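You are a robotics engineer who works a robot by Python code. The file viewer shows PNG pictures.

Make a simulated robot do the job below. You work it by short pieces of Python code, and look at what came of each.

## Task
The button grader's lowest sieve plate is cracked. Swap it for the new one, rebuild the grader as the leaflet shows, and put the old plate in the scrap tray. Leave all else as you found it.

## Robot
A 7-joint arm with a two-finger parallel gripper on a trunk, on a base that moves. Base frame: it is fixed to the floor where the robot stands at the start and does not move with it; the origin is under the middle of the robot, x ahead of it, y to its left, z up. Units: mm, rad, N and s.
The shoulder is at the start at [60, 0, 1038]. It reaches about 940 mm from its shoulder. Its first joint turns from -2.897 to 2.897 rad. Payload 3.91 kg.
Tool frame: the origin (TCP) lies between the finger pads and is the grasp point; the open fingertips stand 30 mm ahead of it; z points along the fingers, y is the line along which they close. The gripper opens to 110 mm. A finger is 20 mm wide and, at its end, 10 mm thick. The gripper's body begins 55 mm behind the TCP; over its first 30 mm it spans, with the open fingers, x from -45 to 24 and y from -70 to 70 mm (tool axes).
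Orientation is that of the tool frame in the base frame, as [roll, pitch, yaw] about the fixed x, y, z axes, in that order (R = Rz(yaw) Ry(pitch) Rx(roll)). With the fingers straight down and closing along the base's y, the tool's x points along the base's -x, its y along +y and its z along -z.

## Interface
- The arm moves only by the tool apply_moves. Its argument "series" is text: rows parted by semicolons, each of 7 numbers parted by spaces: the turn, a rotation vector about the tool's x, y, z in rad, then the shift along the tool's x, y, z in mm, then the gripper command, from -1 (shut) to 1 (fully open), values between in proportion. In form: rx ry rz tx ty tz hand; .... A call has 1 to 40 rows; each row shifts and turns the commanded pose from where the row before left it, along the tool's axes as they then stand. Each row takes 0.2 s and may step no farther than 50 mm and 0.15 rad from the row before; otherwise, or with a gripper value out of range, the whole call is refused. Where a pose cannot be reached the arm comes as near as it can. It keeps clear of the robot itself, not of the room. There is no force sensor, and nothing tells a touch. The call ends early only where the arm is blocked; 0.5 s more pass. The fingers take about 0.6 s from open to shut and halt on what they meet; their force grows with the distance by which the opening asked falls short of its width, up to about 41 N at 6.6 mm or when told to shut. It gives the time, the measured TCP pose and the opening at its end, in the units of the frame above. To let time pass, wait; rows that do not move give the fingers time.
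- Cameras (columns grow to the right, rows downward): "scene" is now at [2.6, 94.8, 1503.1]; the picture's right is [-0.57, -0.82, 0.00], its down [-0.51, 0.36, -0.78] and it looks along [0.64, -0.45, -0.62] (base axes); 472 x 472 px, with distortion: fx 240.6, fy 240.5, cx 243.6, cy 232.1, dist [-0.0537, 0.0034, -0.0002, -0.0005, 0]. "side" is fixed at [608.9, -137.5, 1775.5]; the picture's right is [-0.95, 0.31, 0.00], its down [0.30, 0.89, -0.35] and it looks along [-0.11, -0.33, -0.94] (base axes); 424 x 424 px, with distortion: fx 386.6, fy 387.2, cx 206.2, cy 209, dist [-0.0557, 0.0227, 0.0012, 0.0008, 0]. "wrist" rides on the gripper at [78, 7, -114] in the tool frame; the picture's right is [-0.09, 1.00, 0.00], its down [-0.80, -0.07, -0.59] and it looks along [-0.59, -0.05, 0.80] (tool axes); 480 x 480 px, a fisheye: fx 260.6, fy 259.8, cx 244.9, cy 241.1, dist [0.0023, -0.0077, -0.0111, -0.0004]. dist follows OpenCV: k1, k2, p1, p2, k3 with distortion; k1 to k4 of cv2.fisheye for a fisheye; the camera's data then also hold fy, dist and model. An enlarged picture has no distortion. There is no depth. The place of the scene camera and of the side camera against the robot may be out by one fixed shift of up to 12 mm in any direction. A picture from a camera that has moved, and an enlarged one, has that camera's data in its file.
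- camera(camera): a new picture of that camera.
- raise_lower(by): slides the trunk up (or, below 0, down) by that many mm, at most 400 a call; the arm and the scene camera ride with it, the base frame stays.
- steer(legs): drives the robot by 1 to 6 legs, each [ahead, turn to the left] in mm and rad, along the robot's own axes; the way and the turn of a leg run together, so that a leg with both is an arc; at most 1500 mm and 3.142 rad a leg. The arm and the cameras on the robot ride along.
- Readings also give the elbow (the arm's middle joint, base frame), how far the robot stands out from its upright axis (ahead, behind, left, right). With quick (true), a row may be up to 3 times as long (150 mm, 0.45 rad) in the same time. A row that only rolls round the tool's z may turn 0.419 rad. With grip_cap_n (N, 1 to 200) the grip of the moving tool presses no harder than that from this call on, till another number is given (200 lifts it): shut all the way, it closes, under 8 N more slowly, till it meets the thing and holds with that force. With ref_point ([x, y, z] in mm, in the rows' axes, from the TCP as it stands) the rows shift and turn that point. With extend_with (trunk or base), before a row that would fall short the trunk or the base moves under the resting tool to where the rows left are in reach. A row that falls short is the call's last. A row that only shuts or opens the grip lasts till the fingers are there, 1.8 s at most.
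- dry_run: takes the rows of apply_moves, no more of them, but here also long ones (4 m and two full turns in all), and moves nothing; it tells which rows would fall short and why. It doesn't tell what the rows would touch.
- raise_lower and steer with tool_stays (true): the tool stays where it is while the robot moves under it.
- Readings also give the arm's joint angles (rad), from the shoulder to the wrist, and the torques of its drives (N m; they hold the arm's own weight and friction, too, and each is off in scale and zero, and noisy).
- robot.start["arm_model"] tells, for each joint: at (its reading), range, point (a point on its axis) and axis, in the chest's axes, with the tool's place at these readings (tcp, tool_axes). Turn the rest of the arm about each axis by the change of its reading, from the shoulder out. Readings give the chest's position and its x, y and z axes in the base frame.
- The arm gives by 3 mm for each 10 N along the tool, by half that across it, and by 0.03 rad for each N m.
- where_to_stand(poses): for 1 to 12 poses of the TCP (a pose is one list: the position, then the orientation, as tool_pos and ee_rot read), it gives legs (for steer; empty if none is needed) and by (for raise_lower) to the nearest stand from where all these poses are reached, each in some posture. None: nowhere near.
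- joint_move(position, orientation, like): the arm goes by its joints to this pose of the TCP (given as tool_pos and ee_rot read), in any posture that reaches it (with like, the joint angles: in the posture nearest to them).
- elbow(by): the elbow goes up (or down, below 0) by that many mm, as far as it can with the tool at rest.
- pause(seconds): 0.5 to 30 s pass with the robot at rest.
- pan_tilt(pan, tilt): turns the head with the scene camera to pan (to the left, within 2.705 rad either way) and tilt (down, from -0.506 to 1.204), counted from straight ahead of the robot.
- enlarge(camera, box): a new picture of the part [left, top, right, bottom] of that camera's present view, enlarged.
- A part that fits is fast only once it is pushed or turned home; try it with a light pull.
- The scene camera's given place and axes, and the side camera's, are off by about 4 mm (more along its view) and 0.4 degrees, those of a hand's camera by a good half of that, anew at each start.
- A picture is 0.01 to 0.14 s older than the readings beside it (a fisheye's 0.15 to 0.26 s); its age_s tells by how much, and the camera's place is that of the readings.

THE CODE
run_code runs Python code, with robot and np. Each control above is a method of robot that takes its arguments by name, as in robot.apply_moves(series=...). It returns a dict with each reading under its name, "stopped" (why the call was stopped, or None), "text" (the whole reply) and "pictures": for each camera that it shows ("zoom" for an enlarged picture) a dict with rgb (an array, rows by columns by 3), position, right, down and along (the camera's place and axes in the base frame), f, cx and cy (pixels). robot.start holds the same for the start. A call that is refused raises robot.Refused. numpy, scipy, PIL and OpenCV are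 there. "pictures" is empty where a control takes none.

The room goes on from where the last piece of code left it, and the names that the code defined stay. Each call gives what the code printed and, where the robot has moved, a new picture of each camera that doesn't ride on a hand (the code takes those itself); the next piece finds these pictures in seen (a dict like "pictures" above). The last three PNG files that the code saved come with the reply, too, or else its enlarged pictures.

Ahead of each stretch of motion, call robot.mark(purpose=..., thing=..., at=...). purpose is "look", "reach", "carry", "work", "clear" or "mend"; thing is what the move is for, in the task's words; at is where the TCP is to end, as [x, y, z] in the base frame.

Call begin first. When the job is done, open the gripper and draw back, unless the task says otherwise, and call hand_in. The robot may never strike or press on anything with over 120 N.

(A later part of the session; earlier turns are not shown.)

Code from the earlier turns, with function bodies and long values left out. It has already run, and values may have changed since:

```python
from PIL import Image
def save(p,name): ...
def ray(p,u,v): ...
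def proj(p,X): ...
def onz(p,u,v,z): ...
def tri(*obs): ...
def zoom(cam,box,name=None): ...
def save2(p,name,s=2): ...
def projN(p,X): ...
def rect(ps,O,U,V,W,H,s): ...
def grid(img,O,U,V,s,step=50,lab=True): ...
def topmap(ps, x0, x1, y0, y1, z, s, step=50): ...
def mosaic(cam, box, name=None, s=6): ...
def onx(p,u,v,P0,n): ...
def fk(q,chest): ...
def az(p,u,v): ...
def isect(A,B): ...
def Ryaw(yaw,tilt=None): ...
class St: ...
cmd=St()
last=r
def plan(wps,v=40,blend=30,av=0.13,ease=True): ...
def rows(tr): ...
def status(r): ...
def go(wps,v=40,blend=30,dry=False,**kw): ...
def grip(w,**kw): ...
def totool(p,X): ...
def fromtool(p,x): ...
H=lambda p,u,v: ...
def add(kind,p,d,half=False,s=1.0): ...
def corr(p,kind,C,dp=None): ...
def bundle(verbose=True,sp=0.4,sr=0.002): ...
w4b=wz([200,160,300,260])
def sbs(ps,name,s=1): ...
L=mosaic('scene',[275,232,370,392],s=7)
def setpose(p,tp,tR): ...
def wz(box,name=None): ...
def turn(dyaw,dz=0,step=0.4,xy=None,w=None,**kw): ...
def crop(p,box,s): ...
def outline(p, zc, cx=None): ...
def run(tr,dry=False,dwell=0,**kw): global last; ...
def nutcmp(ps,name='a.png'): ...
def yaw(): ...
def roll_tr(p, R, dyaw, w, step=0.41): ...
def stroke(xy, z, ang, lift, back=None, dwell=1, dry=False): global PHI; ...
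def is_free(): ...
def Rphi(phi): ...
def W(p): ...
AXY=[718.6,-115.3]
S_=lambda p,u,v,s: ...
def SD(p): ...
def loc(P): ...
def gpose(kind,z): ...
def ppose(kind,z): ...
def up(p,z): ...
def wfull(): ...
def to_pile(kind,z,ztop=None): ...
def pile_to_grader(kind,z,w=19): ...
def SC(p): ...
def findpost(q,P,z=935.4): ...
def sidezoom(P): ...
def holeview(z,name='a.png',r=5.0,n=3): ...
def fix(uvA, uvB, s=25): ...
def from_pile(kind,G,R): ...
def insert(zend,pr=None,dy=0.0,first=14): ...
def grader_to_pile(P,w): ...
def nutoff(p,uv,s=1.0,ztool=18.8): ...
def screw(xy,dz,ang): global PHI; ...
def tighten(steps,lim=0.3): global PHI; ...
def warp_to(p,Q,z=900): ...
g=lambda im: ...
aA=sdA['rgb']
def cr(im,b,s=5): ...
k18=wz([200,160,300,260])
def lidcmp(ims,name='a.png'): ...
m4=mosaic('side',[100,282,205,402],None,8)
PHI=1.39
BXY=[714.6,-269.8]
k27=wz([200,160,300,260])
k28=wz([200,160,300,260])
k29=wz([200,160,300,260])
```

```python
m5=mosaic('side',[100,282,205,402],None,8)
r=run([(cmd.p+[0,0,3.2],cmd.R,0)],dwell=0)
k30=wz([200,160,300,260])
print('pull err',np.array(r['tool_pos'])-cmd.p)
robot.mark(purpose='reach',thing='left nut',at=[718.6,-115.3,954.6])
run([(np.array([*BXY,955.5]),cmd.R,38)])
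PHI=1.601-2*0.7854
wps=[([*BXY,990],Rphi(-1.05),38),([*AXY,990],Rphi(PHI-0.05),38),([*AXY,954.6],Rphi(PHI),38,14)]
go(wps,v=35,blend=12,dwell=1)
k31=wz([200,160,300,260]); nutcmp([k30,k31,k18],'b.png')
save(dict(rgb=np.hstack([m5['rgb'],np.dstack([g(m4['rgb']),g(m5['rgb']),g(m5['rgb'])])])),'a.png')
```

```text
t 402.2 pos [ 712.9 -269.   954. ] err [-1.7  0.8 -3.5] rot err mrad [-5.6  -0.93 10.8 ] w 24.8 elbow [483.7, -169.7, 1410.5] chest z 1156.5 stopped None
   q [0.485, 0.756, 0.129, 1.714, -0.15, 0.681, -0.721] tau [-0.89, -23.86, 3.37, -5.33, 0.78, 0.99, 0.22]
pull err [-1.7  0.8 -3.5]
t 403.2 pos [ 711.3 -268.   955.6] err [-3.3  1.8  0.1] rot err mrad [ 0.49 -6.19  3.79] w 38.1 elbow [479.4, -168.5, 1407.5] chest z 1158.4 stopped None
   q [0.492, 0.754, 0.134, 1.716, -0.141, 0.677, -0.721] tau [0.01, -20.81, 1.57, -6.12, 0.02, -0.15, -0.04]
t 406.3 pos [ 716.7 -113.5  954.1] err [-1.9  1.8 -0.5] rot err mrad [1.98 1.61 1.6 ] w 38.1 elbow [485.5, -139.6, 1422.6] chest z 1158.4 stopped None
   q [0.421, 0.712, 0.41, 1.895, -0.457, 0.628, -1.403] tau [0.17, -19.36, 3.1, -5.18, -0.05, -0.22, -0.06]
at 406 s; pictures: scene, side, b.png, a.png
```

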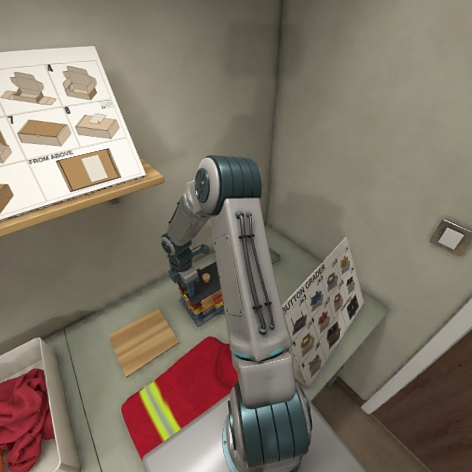

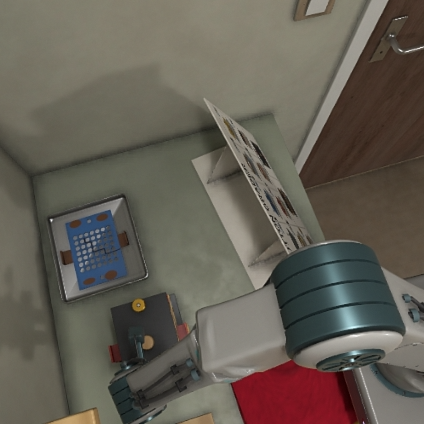

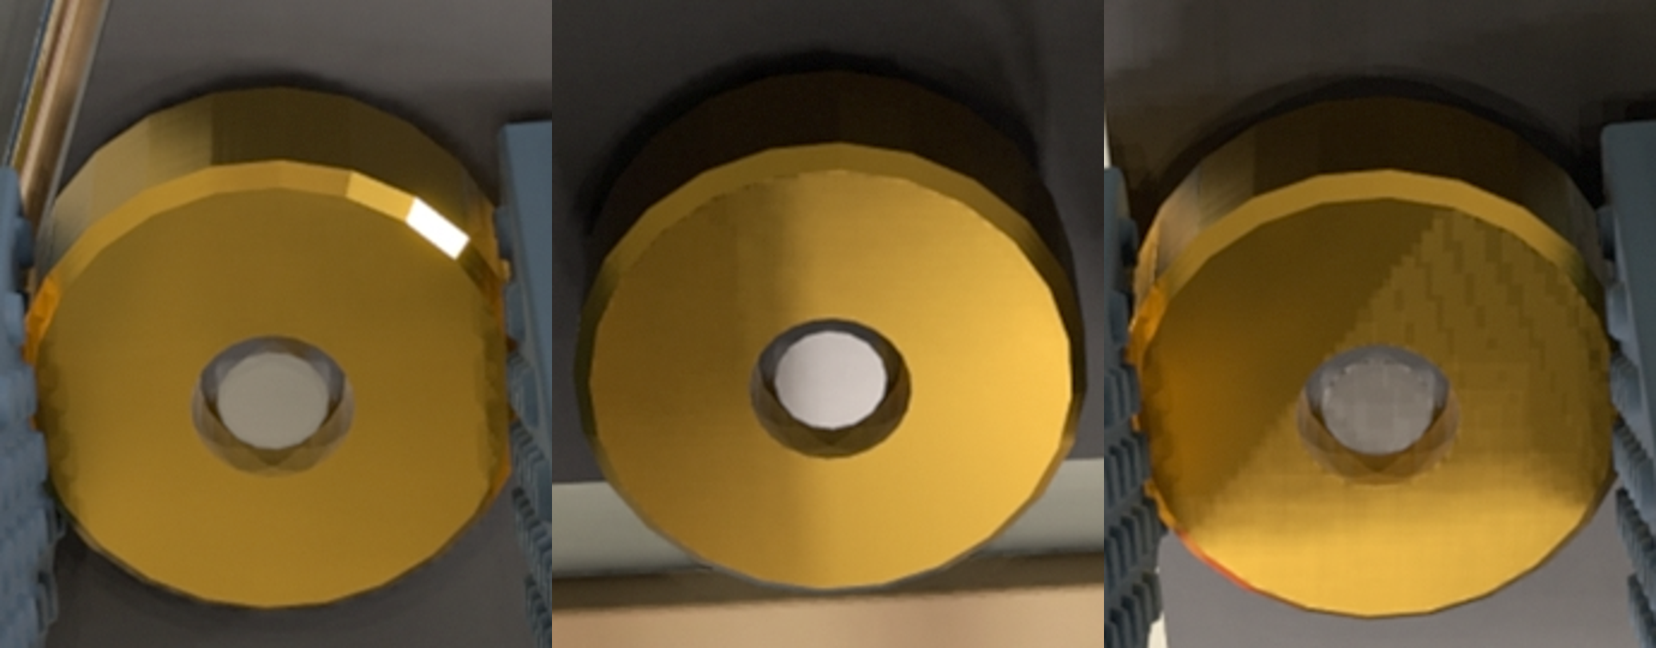

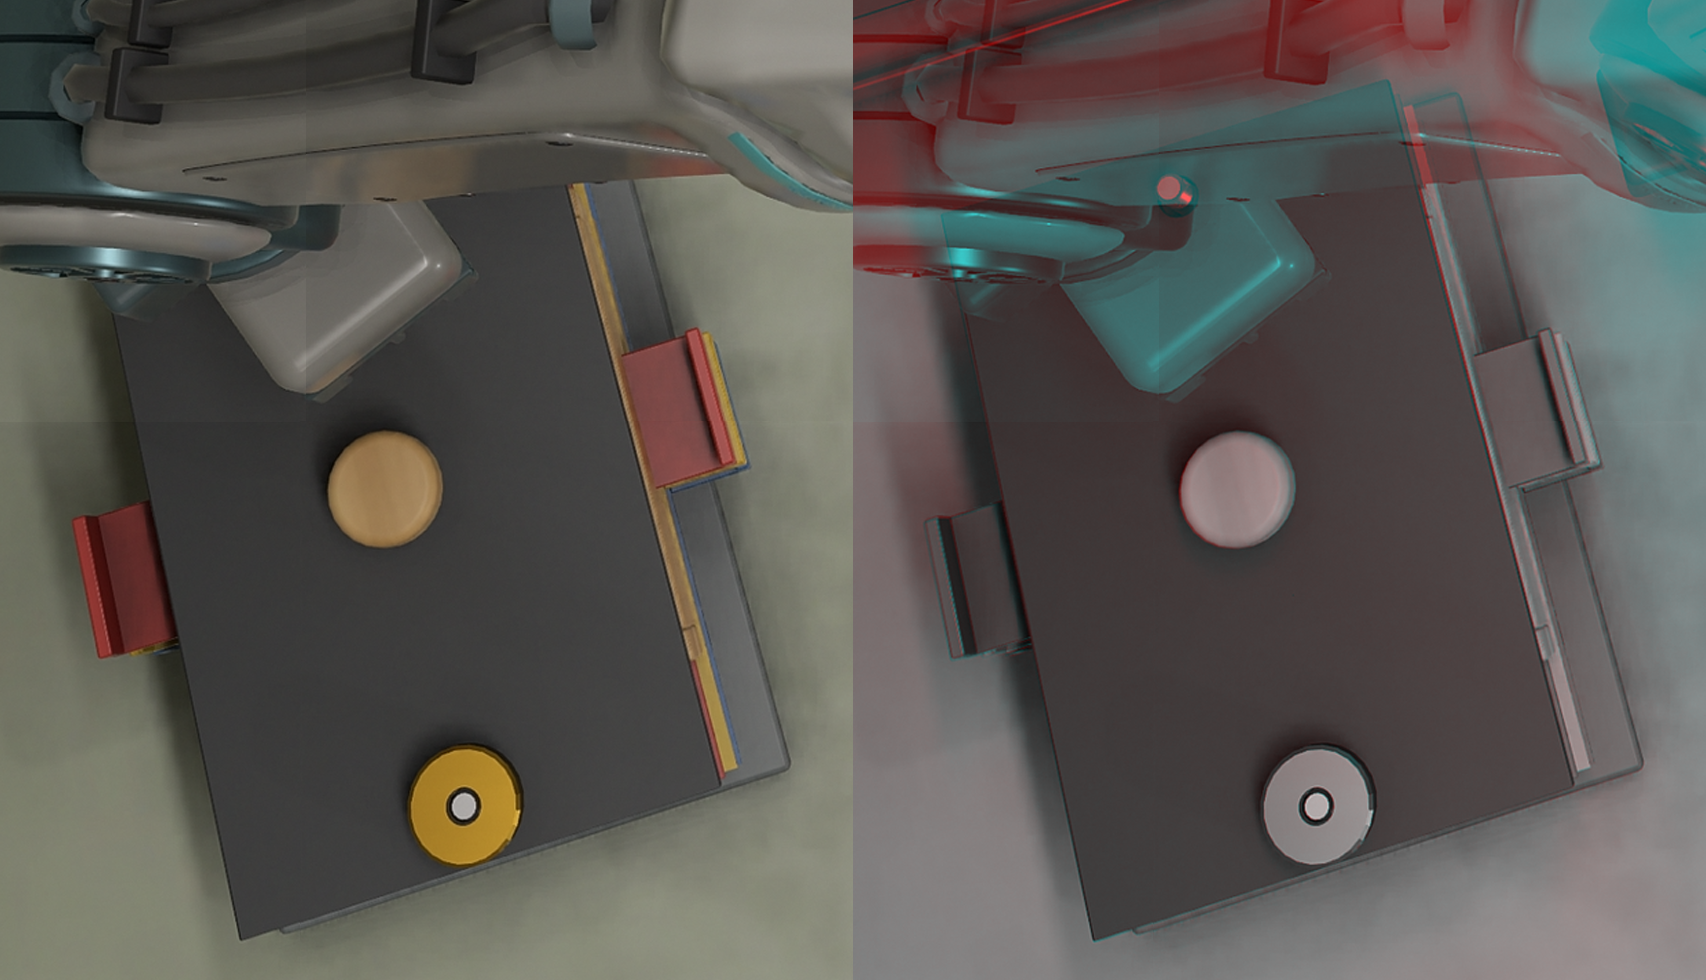

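```python
robot.mark(purpose='work',thing='left nut',at=[718.6,-115.3,954.4])
grip(0)
tighten([0.5,0.3,0.25,0.2,0.2,0.15,0.15],lim=0.33)
k32=wz([200,160,300,260]); nutcmp([k31,k32,k29]); print(PHI)
```

```text
t 406.9 pos [ 716.8 -113.4  954.4] err [-1.8  1.9 -0.2] rot err mrad [ 2.01 -0.57  1.6 ] w 25.0 elbow [480.4, -136.4, 1420.5] chest z 1158.3 stopped None
   q [0.422, 0.71, 0.41, 1.897, -0.457, 0.628, -1.403] tau [-0.5, -19.64, 2.82, -6.0, -0.03, 0.03, 0.0]
t 407.8 pos [ 716.7 -113.4  954.4] err [-1.9   1.9  -0.15] rot err mrad [ 1.49 -1.46 -0.4 ] w 25.0 elbow [490.2, -117.9, 1429.8] chest z 1158.4 stopped None
   q [0.33, 0.689, 0.29, 1.897, -0.323, 0.6, -1.014] tau [-0.18, -19.36, 1.59, -5.33, 0.08, -0.03, 0.08]
  PHI -0.47 tau7 0.08 w 25.0 [5.236, -2.618]
t 408.5 pos [ 716.7 -113.4  954.3] err [-1.9   1.9  -0.22] rot err mrad [ 1.12 -1.71  1.6 ] w 25.0 elbow [491.7, -104.5, 1428.7] chest z 1158.3 stopped None
   q [0.272, 0.679, 0.216, 1.899, -0.241, 0.588, -0.785] tau [-0.63, -20.49, 1.98, -6.49, 0.3, -0.11, 0.14]
  PHI -0.77 tau7 0.14 w 25.0 [4.887, -2.967]
t 409.1 pos [ 716.7 -113.4  954.3] err [-1.9  1.9 -0.2] rot err mrad [-0.86 -1.67  6.6 ] w 25.0 elbow [493.0, -92.8, 1429.8] chest z 1158.4 stopped None
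   q [0.227, 0.674, 0.155, 1.899, -0.173, 0.579, -0.597] tau [0.4, -20.96, 0.15, -5.85, -0.15, -0.11, 0.21]
  PHI -1.02 tau7 0.21 w 25.0 [4.712, -3.142]
t 410.1 pos [ 716.7 -113.4  954.2] err [-1.9   1.9  -0.28] rot err mrad [-0.23 -1.14  6.6 ] w 25.0 elbow [495.7, -87.5, 1433.4] chest z 1158.4 stopped None
   q [0.187, 0.67, 0.105, 1.899, -0.115, 0.576, -0.442] tau [1.06, -20.72, 1.23, -6.87, 0.08, 0.08, -0.09]
  PHI -1.22 tau7 -0.09 w 25.0 [4.363, -3.316]
t 410.7 pos [ 716.7 -113.4  954.2] err [-1.9   1.9  -0.26] rot err mrad [ 0.72 -0.91 13.6 ] w 25.0 elbow [497.2, -78.4, 1431.7] chest z 1158.4 stopped None
   q [0.15, 0.668, 0.058, 1.899, -0.061, 0.572, -0.298] tau [0.57, -21.14, 0.02, -5.92, 0.12, -0.08, 0.3]
  PHI -1.42 tau7 0.3 w 25.0 [4.189, -3.491]
t 411.2 pos [ 716.6 -113.4  954.2] err [-2.    1.9  -0.24] rot err mrad [ 1.56 -3.02 15.41] w 25.0 elbow [497.1, -74.2, 1431.0] chest z 1158.4 stopped None
   q [0.122, 0.667, 0.021, 1.901, -0.019, 0.571, -0.185] tau [1.04, -20.96, -0.64, -5.49, 0.17, -0.09, 0.38]
  PHI -1.57 tau7 0.38 w 25.0 [4.014, -3.665]
-1.5697999999999999
at 411 s; pictures: scene, side, a.png
```

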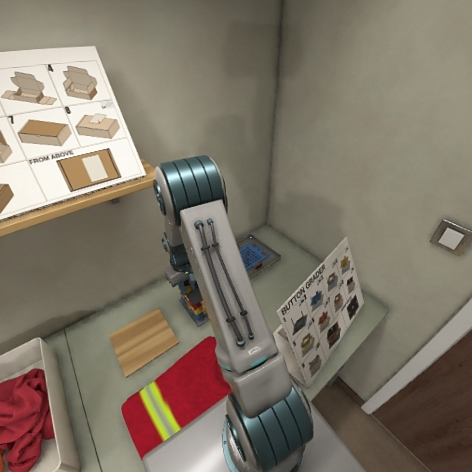

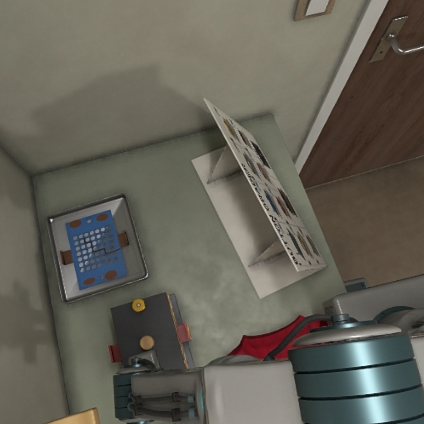

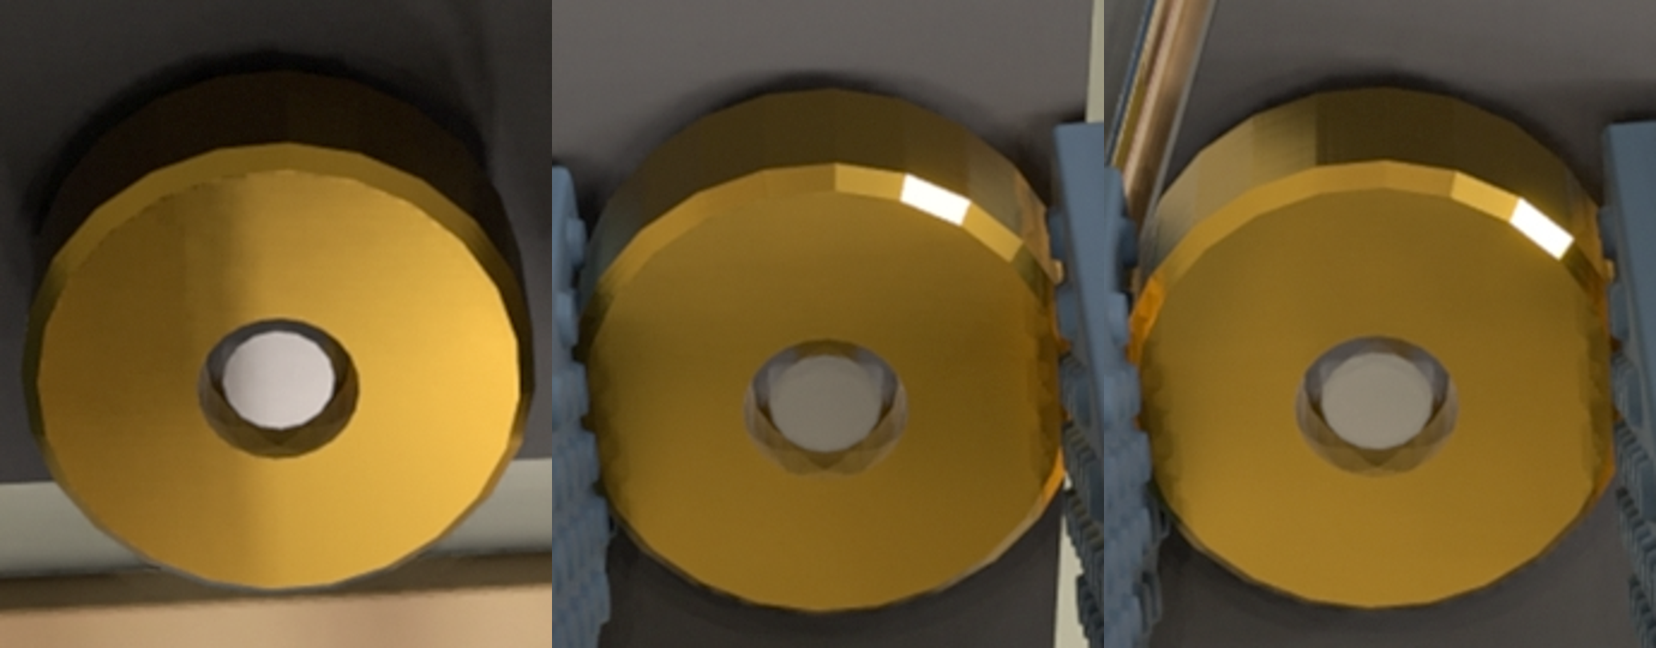

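```python
r=run([(cmd.p+[0,0,3.2],cmd.R,0)],dwell=0)
print('pull err',np.array(r['tool_pos'])-cmd.p)
robot.mark(purpose='clear',thing='button grader',at=[560,20,1050])
run([(np.array([*AXY,955.5]),cmd.R,40)])
wps=[([*AXY,995],cmd.R,44),([560,20,1050],cmd.R,110)]
go(wps,v=38,blend=20,dry=True)
go(wps,v=38,blend=20,dwell=0)
m6=mosaic('side',[100,282,205,402],None,8)
save(dict(rgb=np.hstack([m6['rgb'],np.dstack([g(aA),g(m6['rgb']),g(m6['rgb'])])])),'a.png')
s6=mosaic('scene',[172,225,290,335],'b.png',9)
t6=mosaic('side',[40,185,160,310],'c.png',6)
```

```text
t 411.5 pos [ 716.6 -113.4  954.2] err [-2.    1.9  -3.44] rot err mrad [ 1.58 -1.02 11.41] w 25.0 elbow [498.0, -71.6, 1435.3] chest z 1157.0 stopped None
   q [0.12, 0.665, 0.019, 1.902, -0.017, 0.571, -0.182] tau [0.69, -24.64, 0.24, -7.87, 0.24, 0.16, 0.26]
pull err [-2.    1.9  -3.44]
t 413.0 pos [ 718.1 -113.2  956.3] err [-0.5  2.1  0.8] rot err mrad [ 0.54 -3.01  3.41] w 39.9 elbow [499.5, -72.5, 1435.6] chest z 1157.2 stopped None
   q [0.119, 0.667, 0.017, 1.895, -0.016, 0.578, -0.175] tau [-0.34, -19.23, 0.59, -5.91, 0.0, -0.17, 0.01]
10 rows; every row is in reach
t 415.4 pos [ 556.1   22.5 1050.4] err [-3.9  2.5  0.4] rot err mrad [-1.59  0.03 -0.59] w 107.8 elbow [335.8, -5.4, 1527.4] chest z 1157.1 stopped None
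   q [-0.152, 0.155, 0.068, 2.407, -0.019, 0.579, 0.155] tau [0.02, -10.89, 1.05, -5.62, 0.09, -0.06, -0.04]
at 415 s; pictures: scene, side, a.png, b.png, c.png
```

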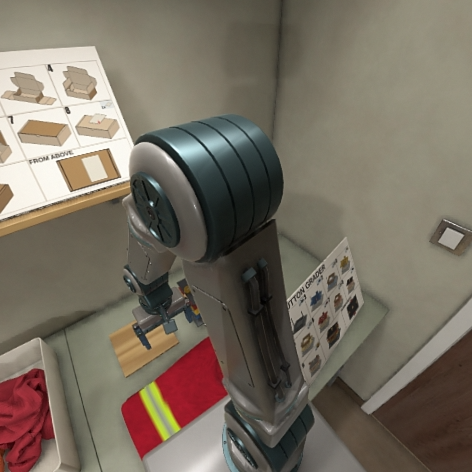

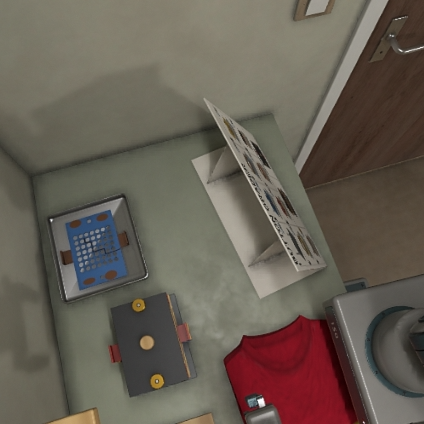

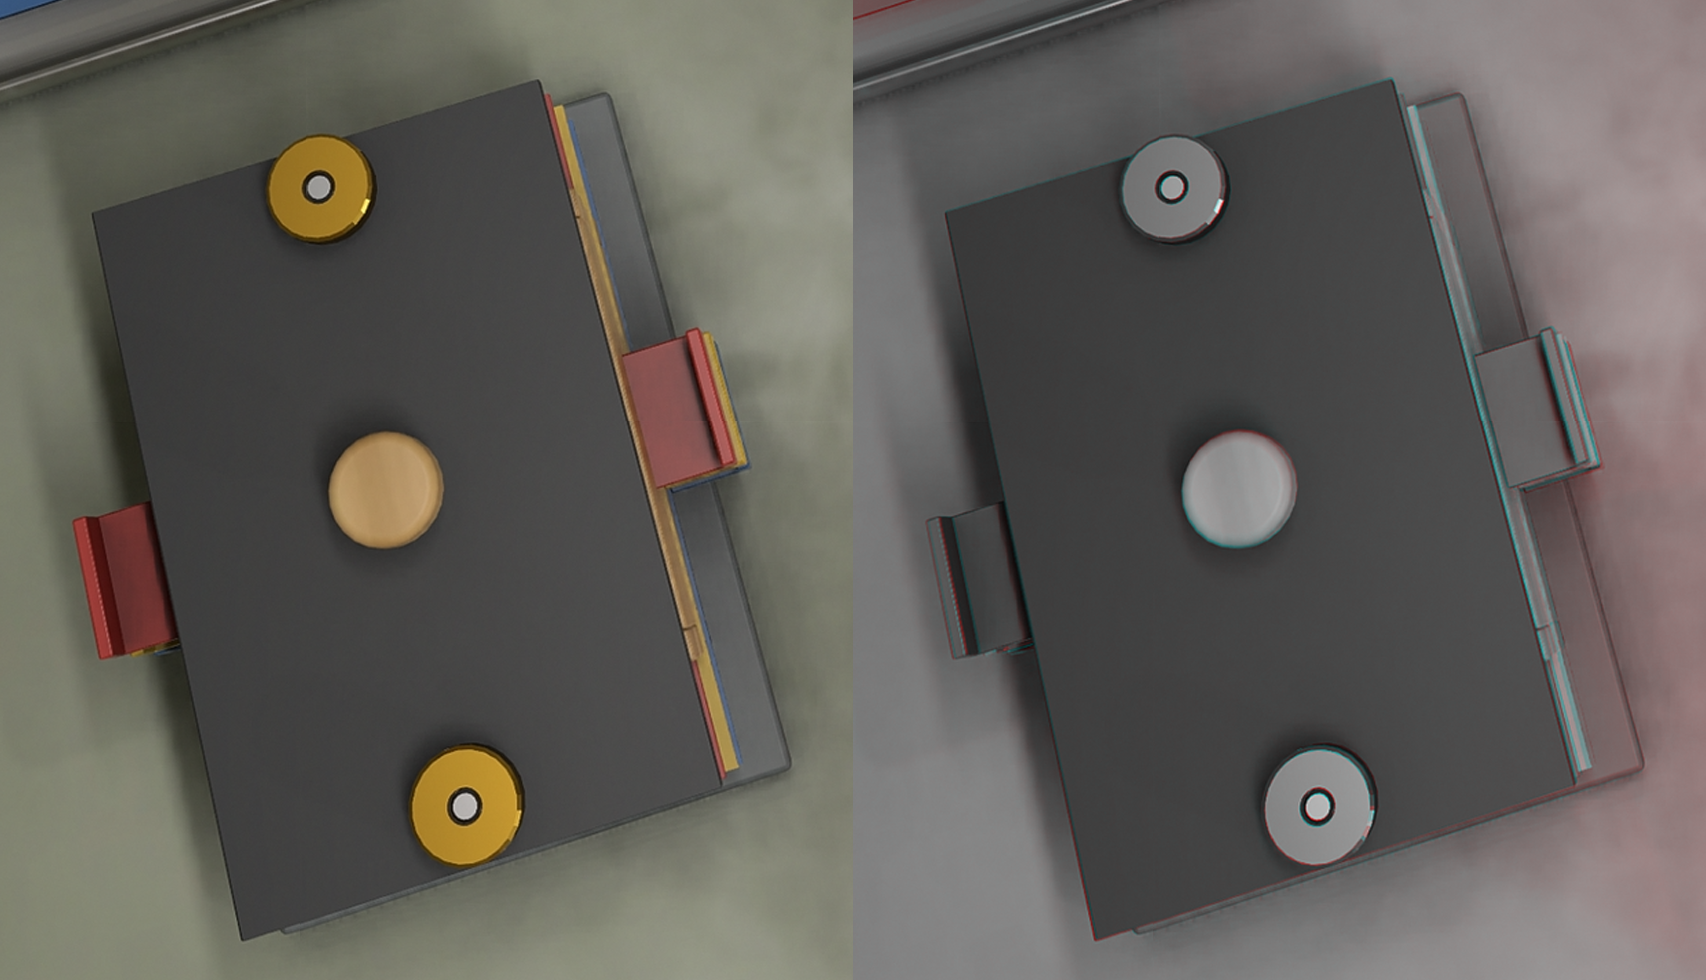

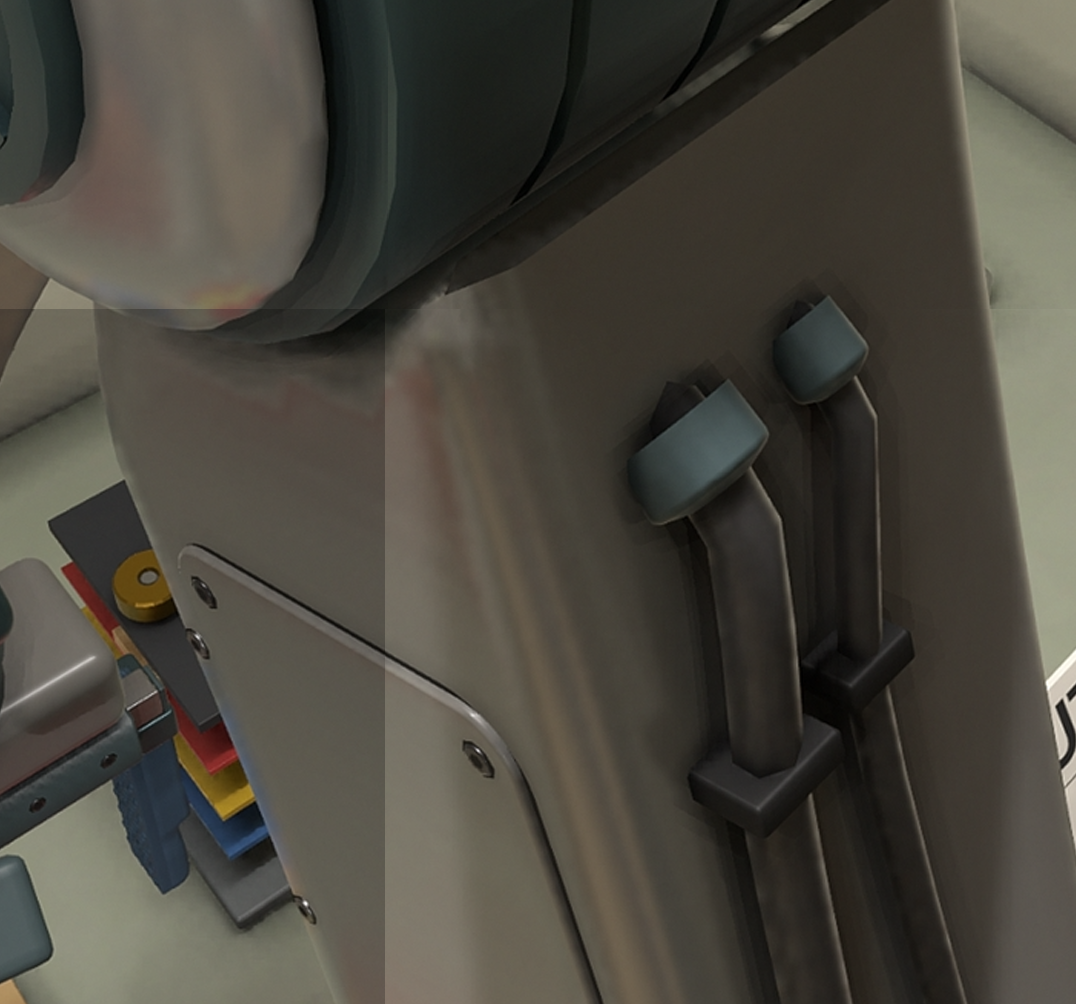

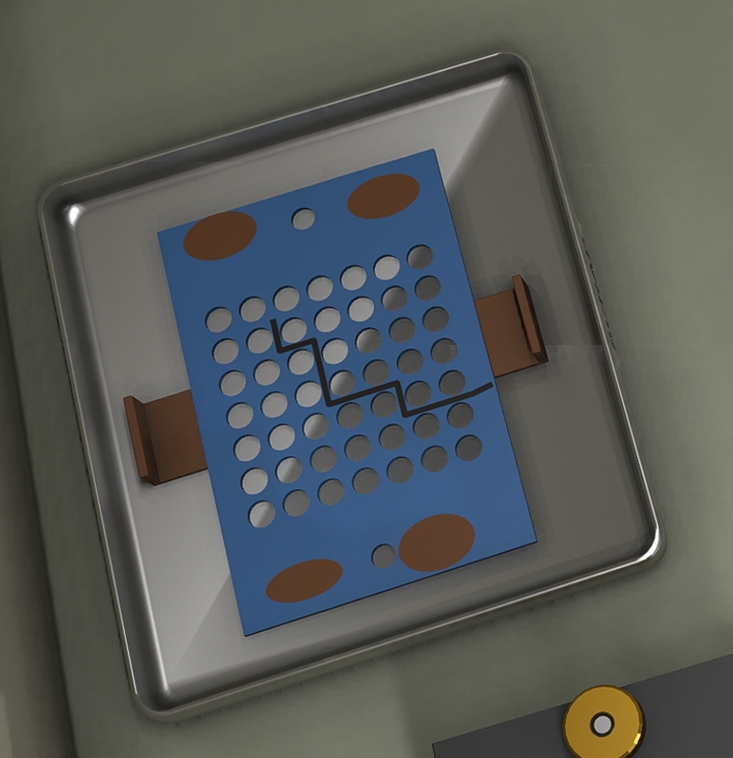

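```python
S0=robot.start['pictures']['side']['rgb']; S1=robot.camera(camera='side')['pictures']['side']['rgb']
save(dict(rgb=np.array(Image.fromarray(np.hstack([S0,S1])).resize((1696,848),Image.BICUBIC))),'a.png')
f_=wfull(); save(dict(rgb=np.array(Image.fromarray(f_['rgb']).resize((960,960),Image.BICUBIC))),'b.png')
```

```text
at 415 s; pictures: a.png, b.png
```

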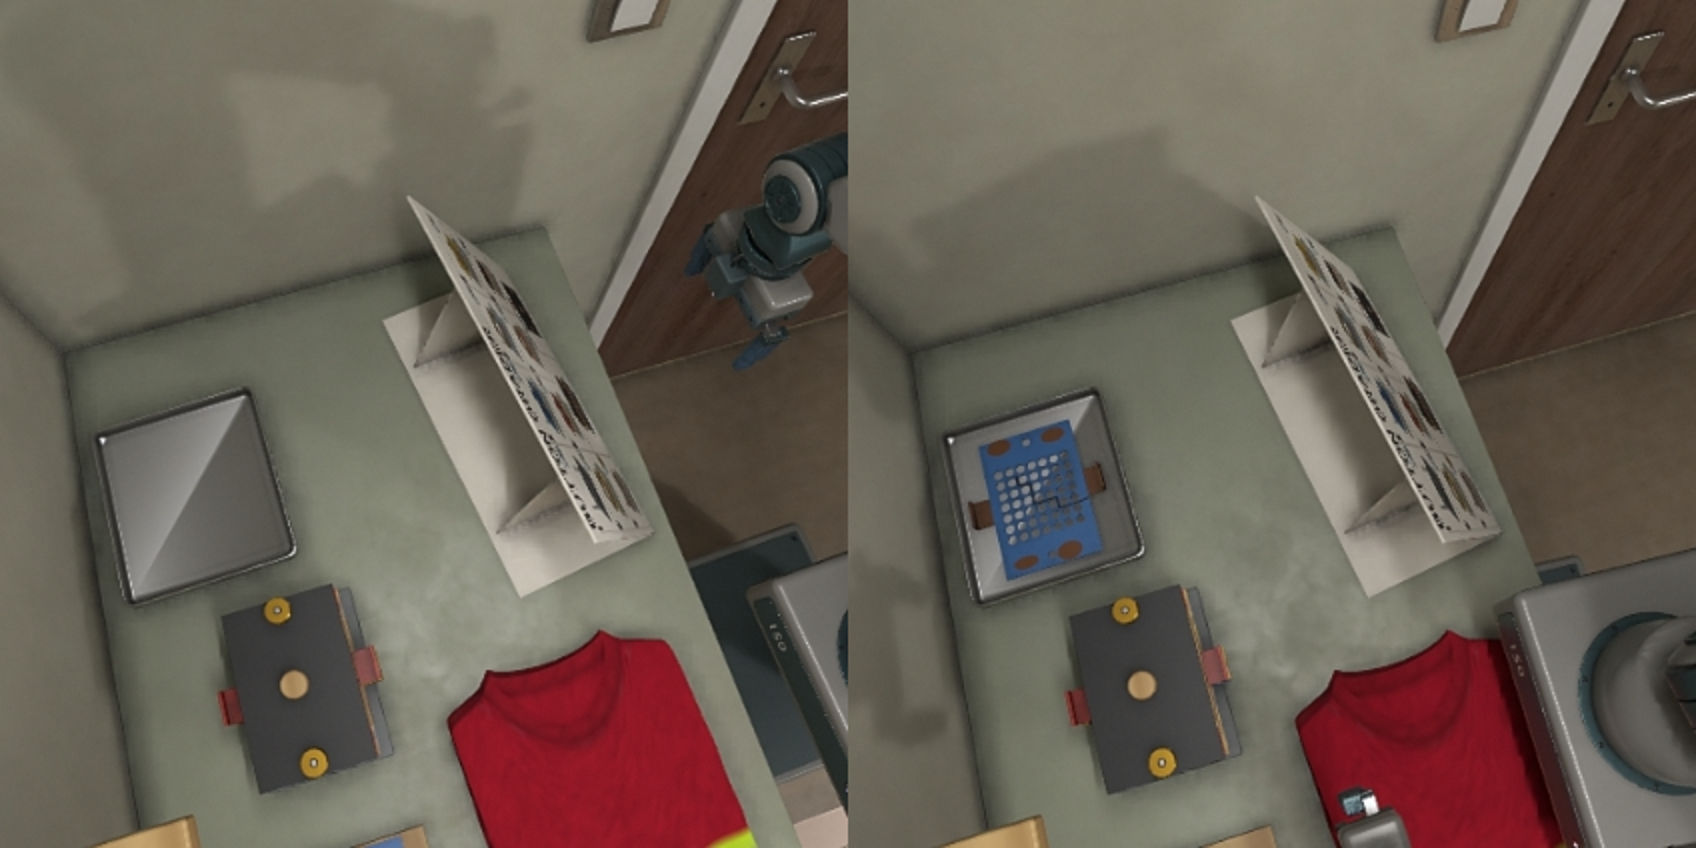

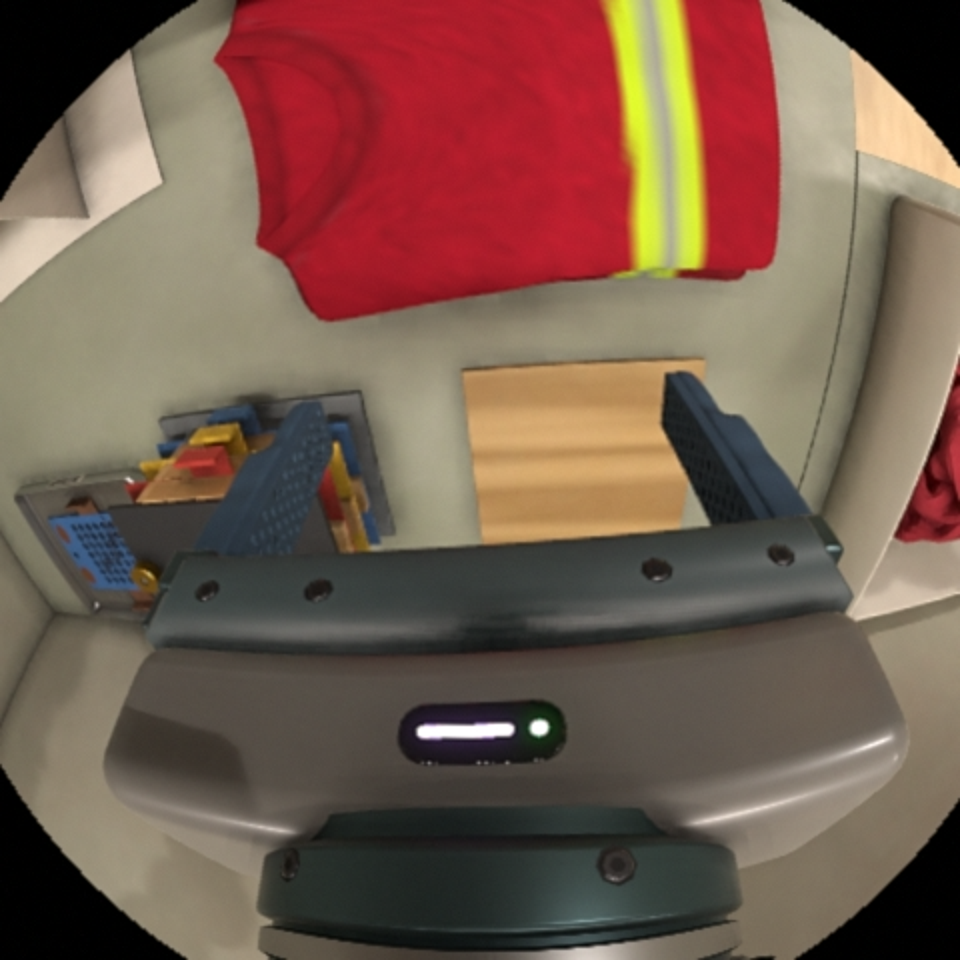

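Request:
hand_in()

```text
Handed in.
```

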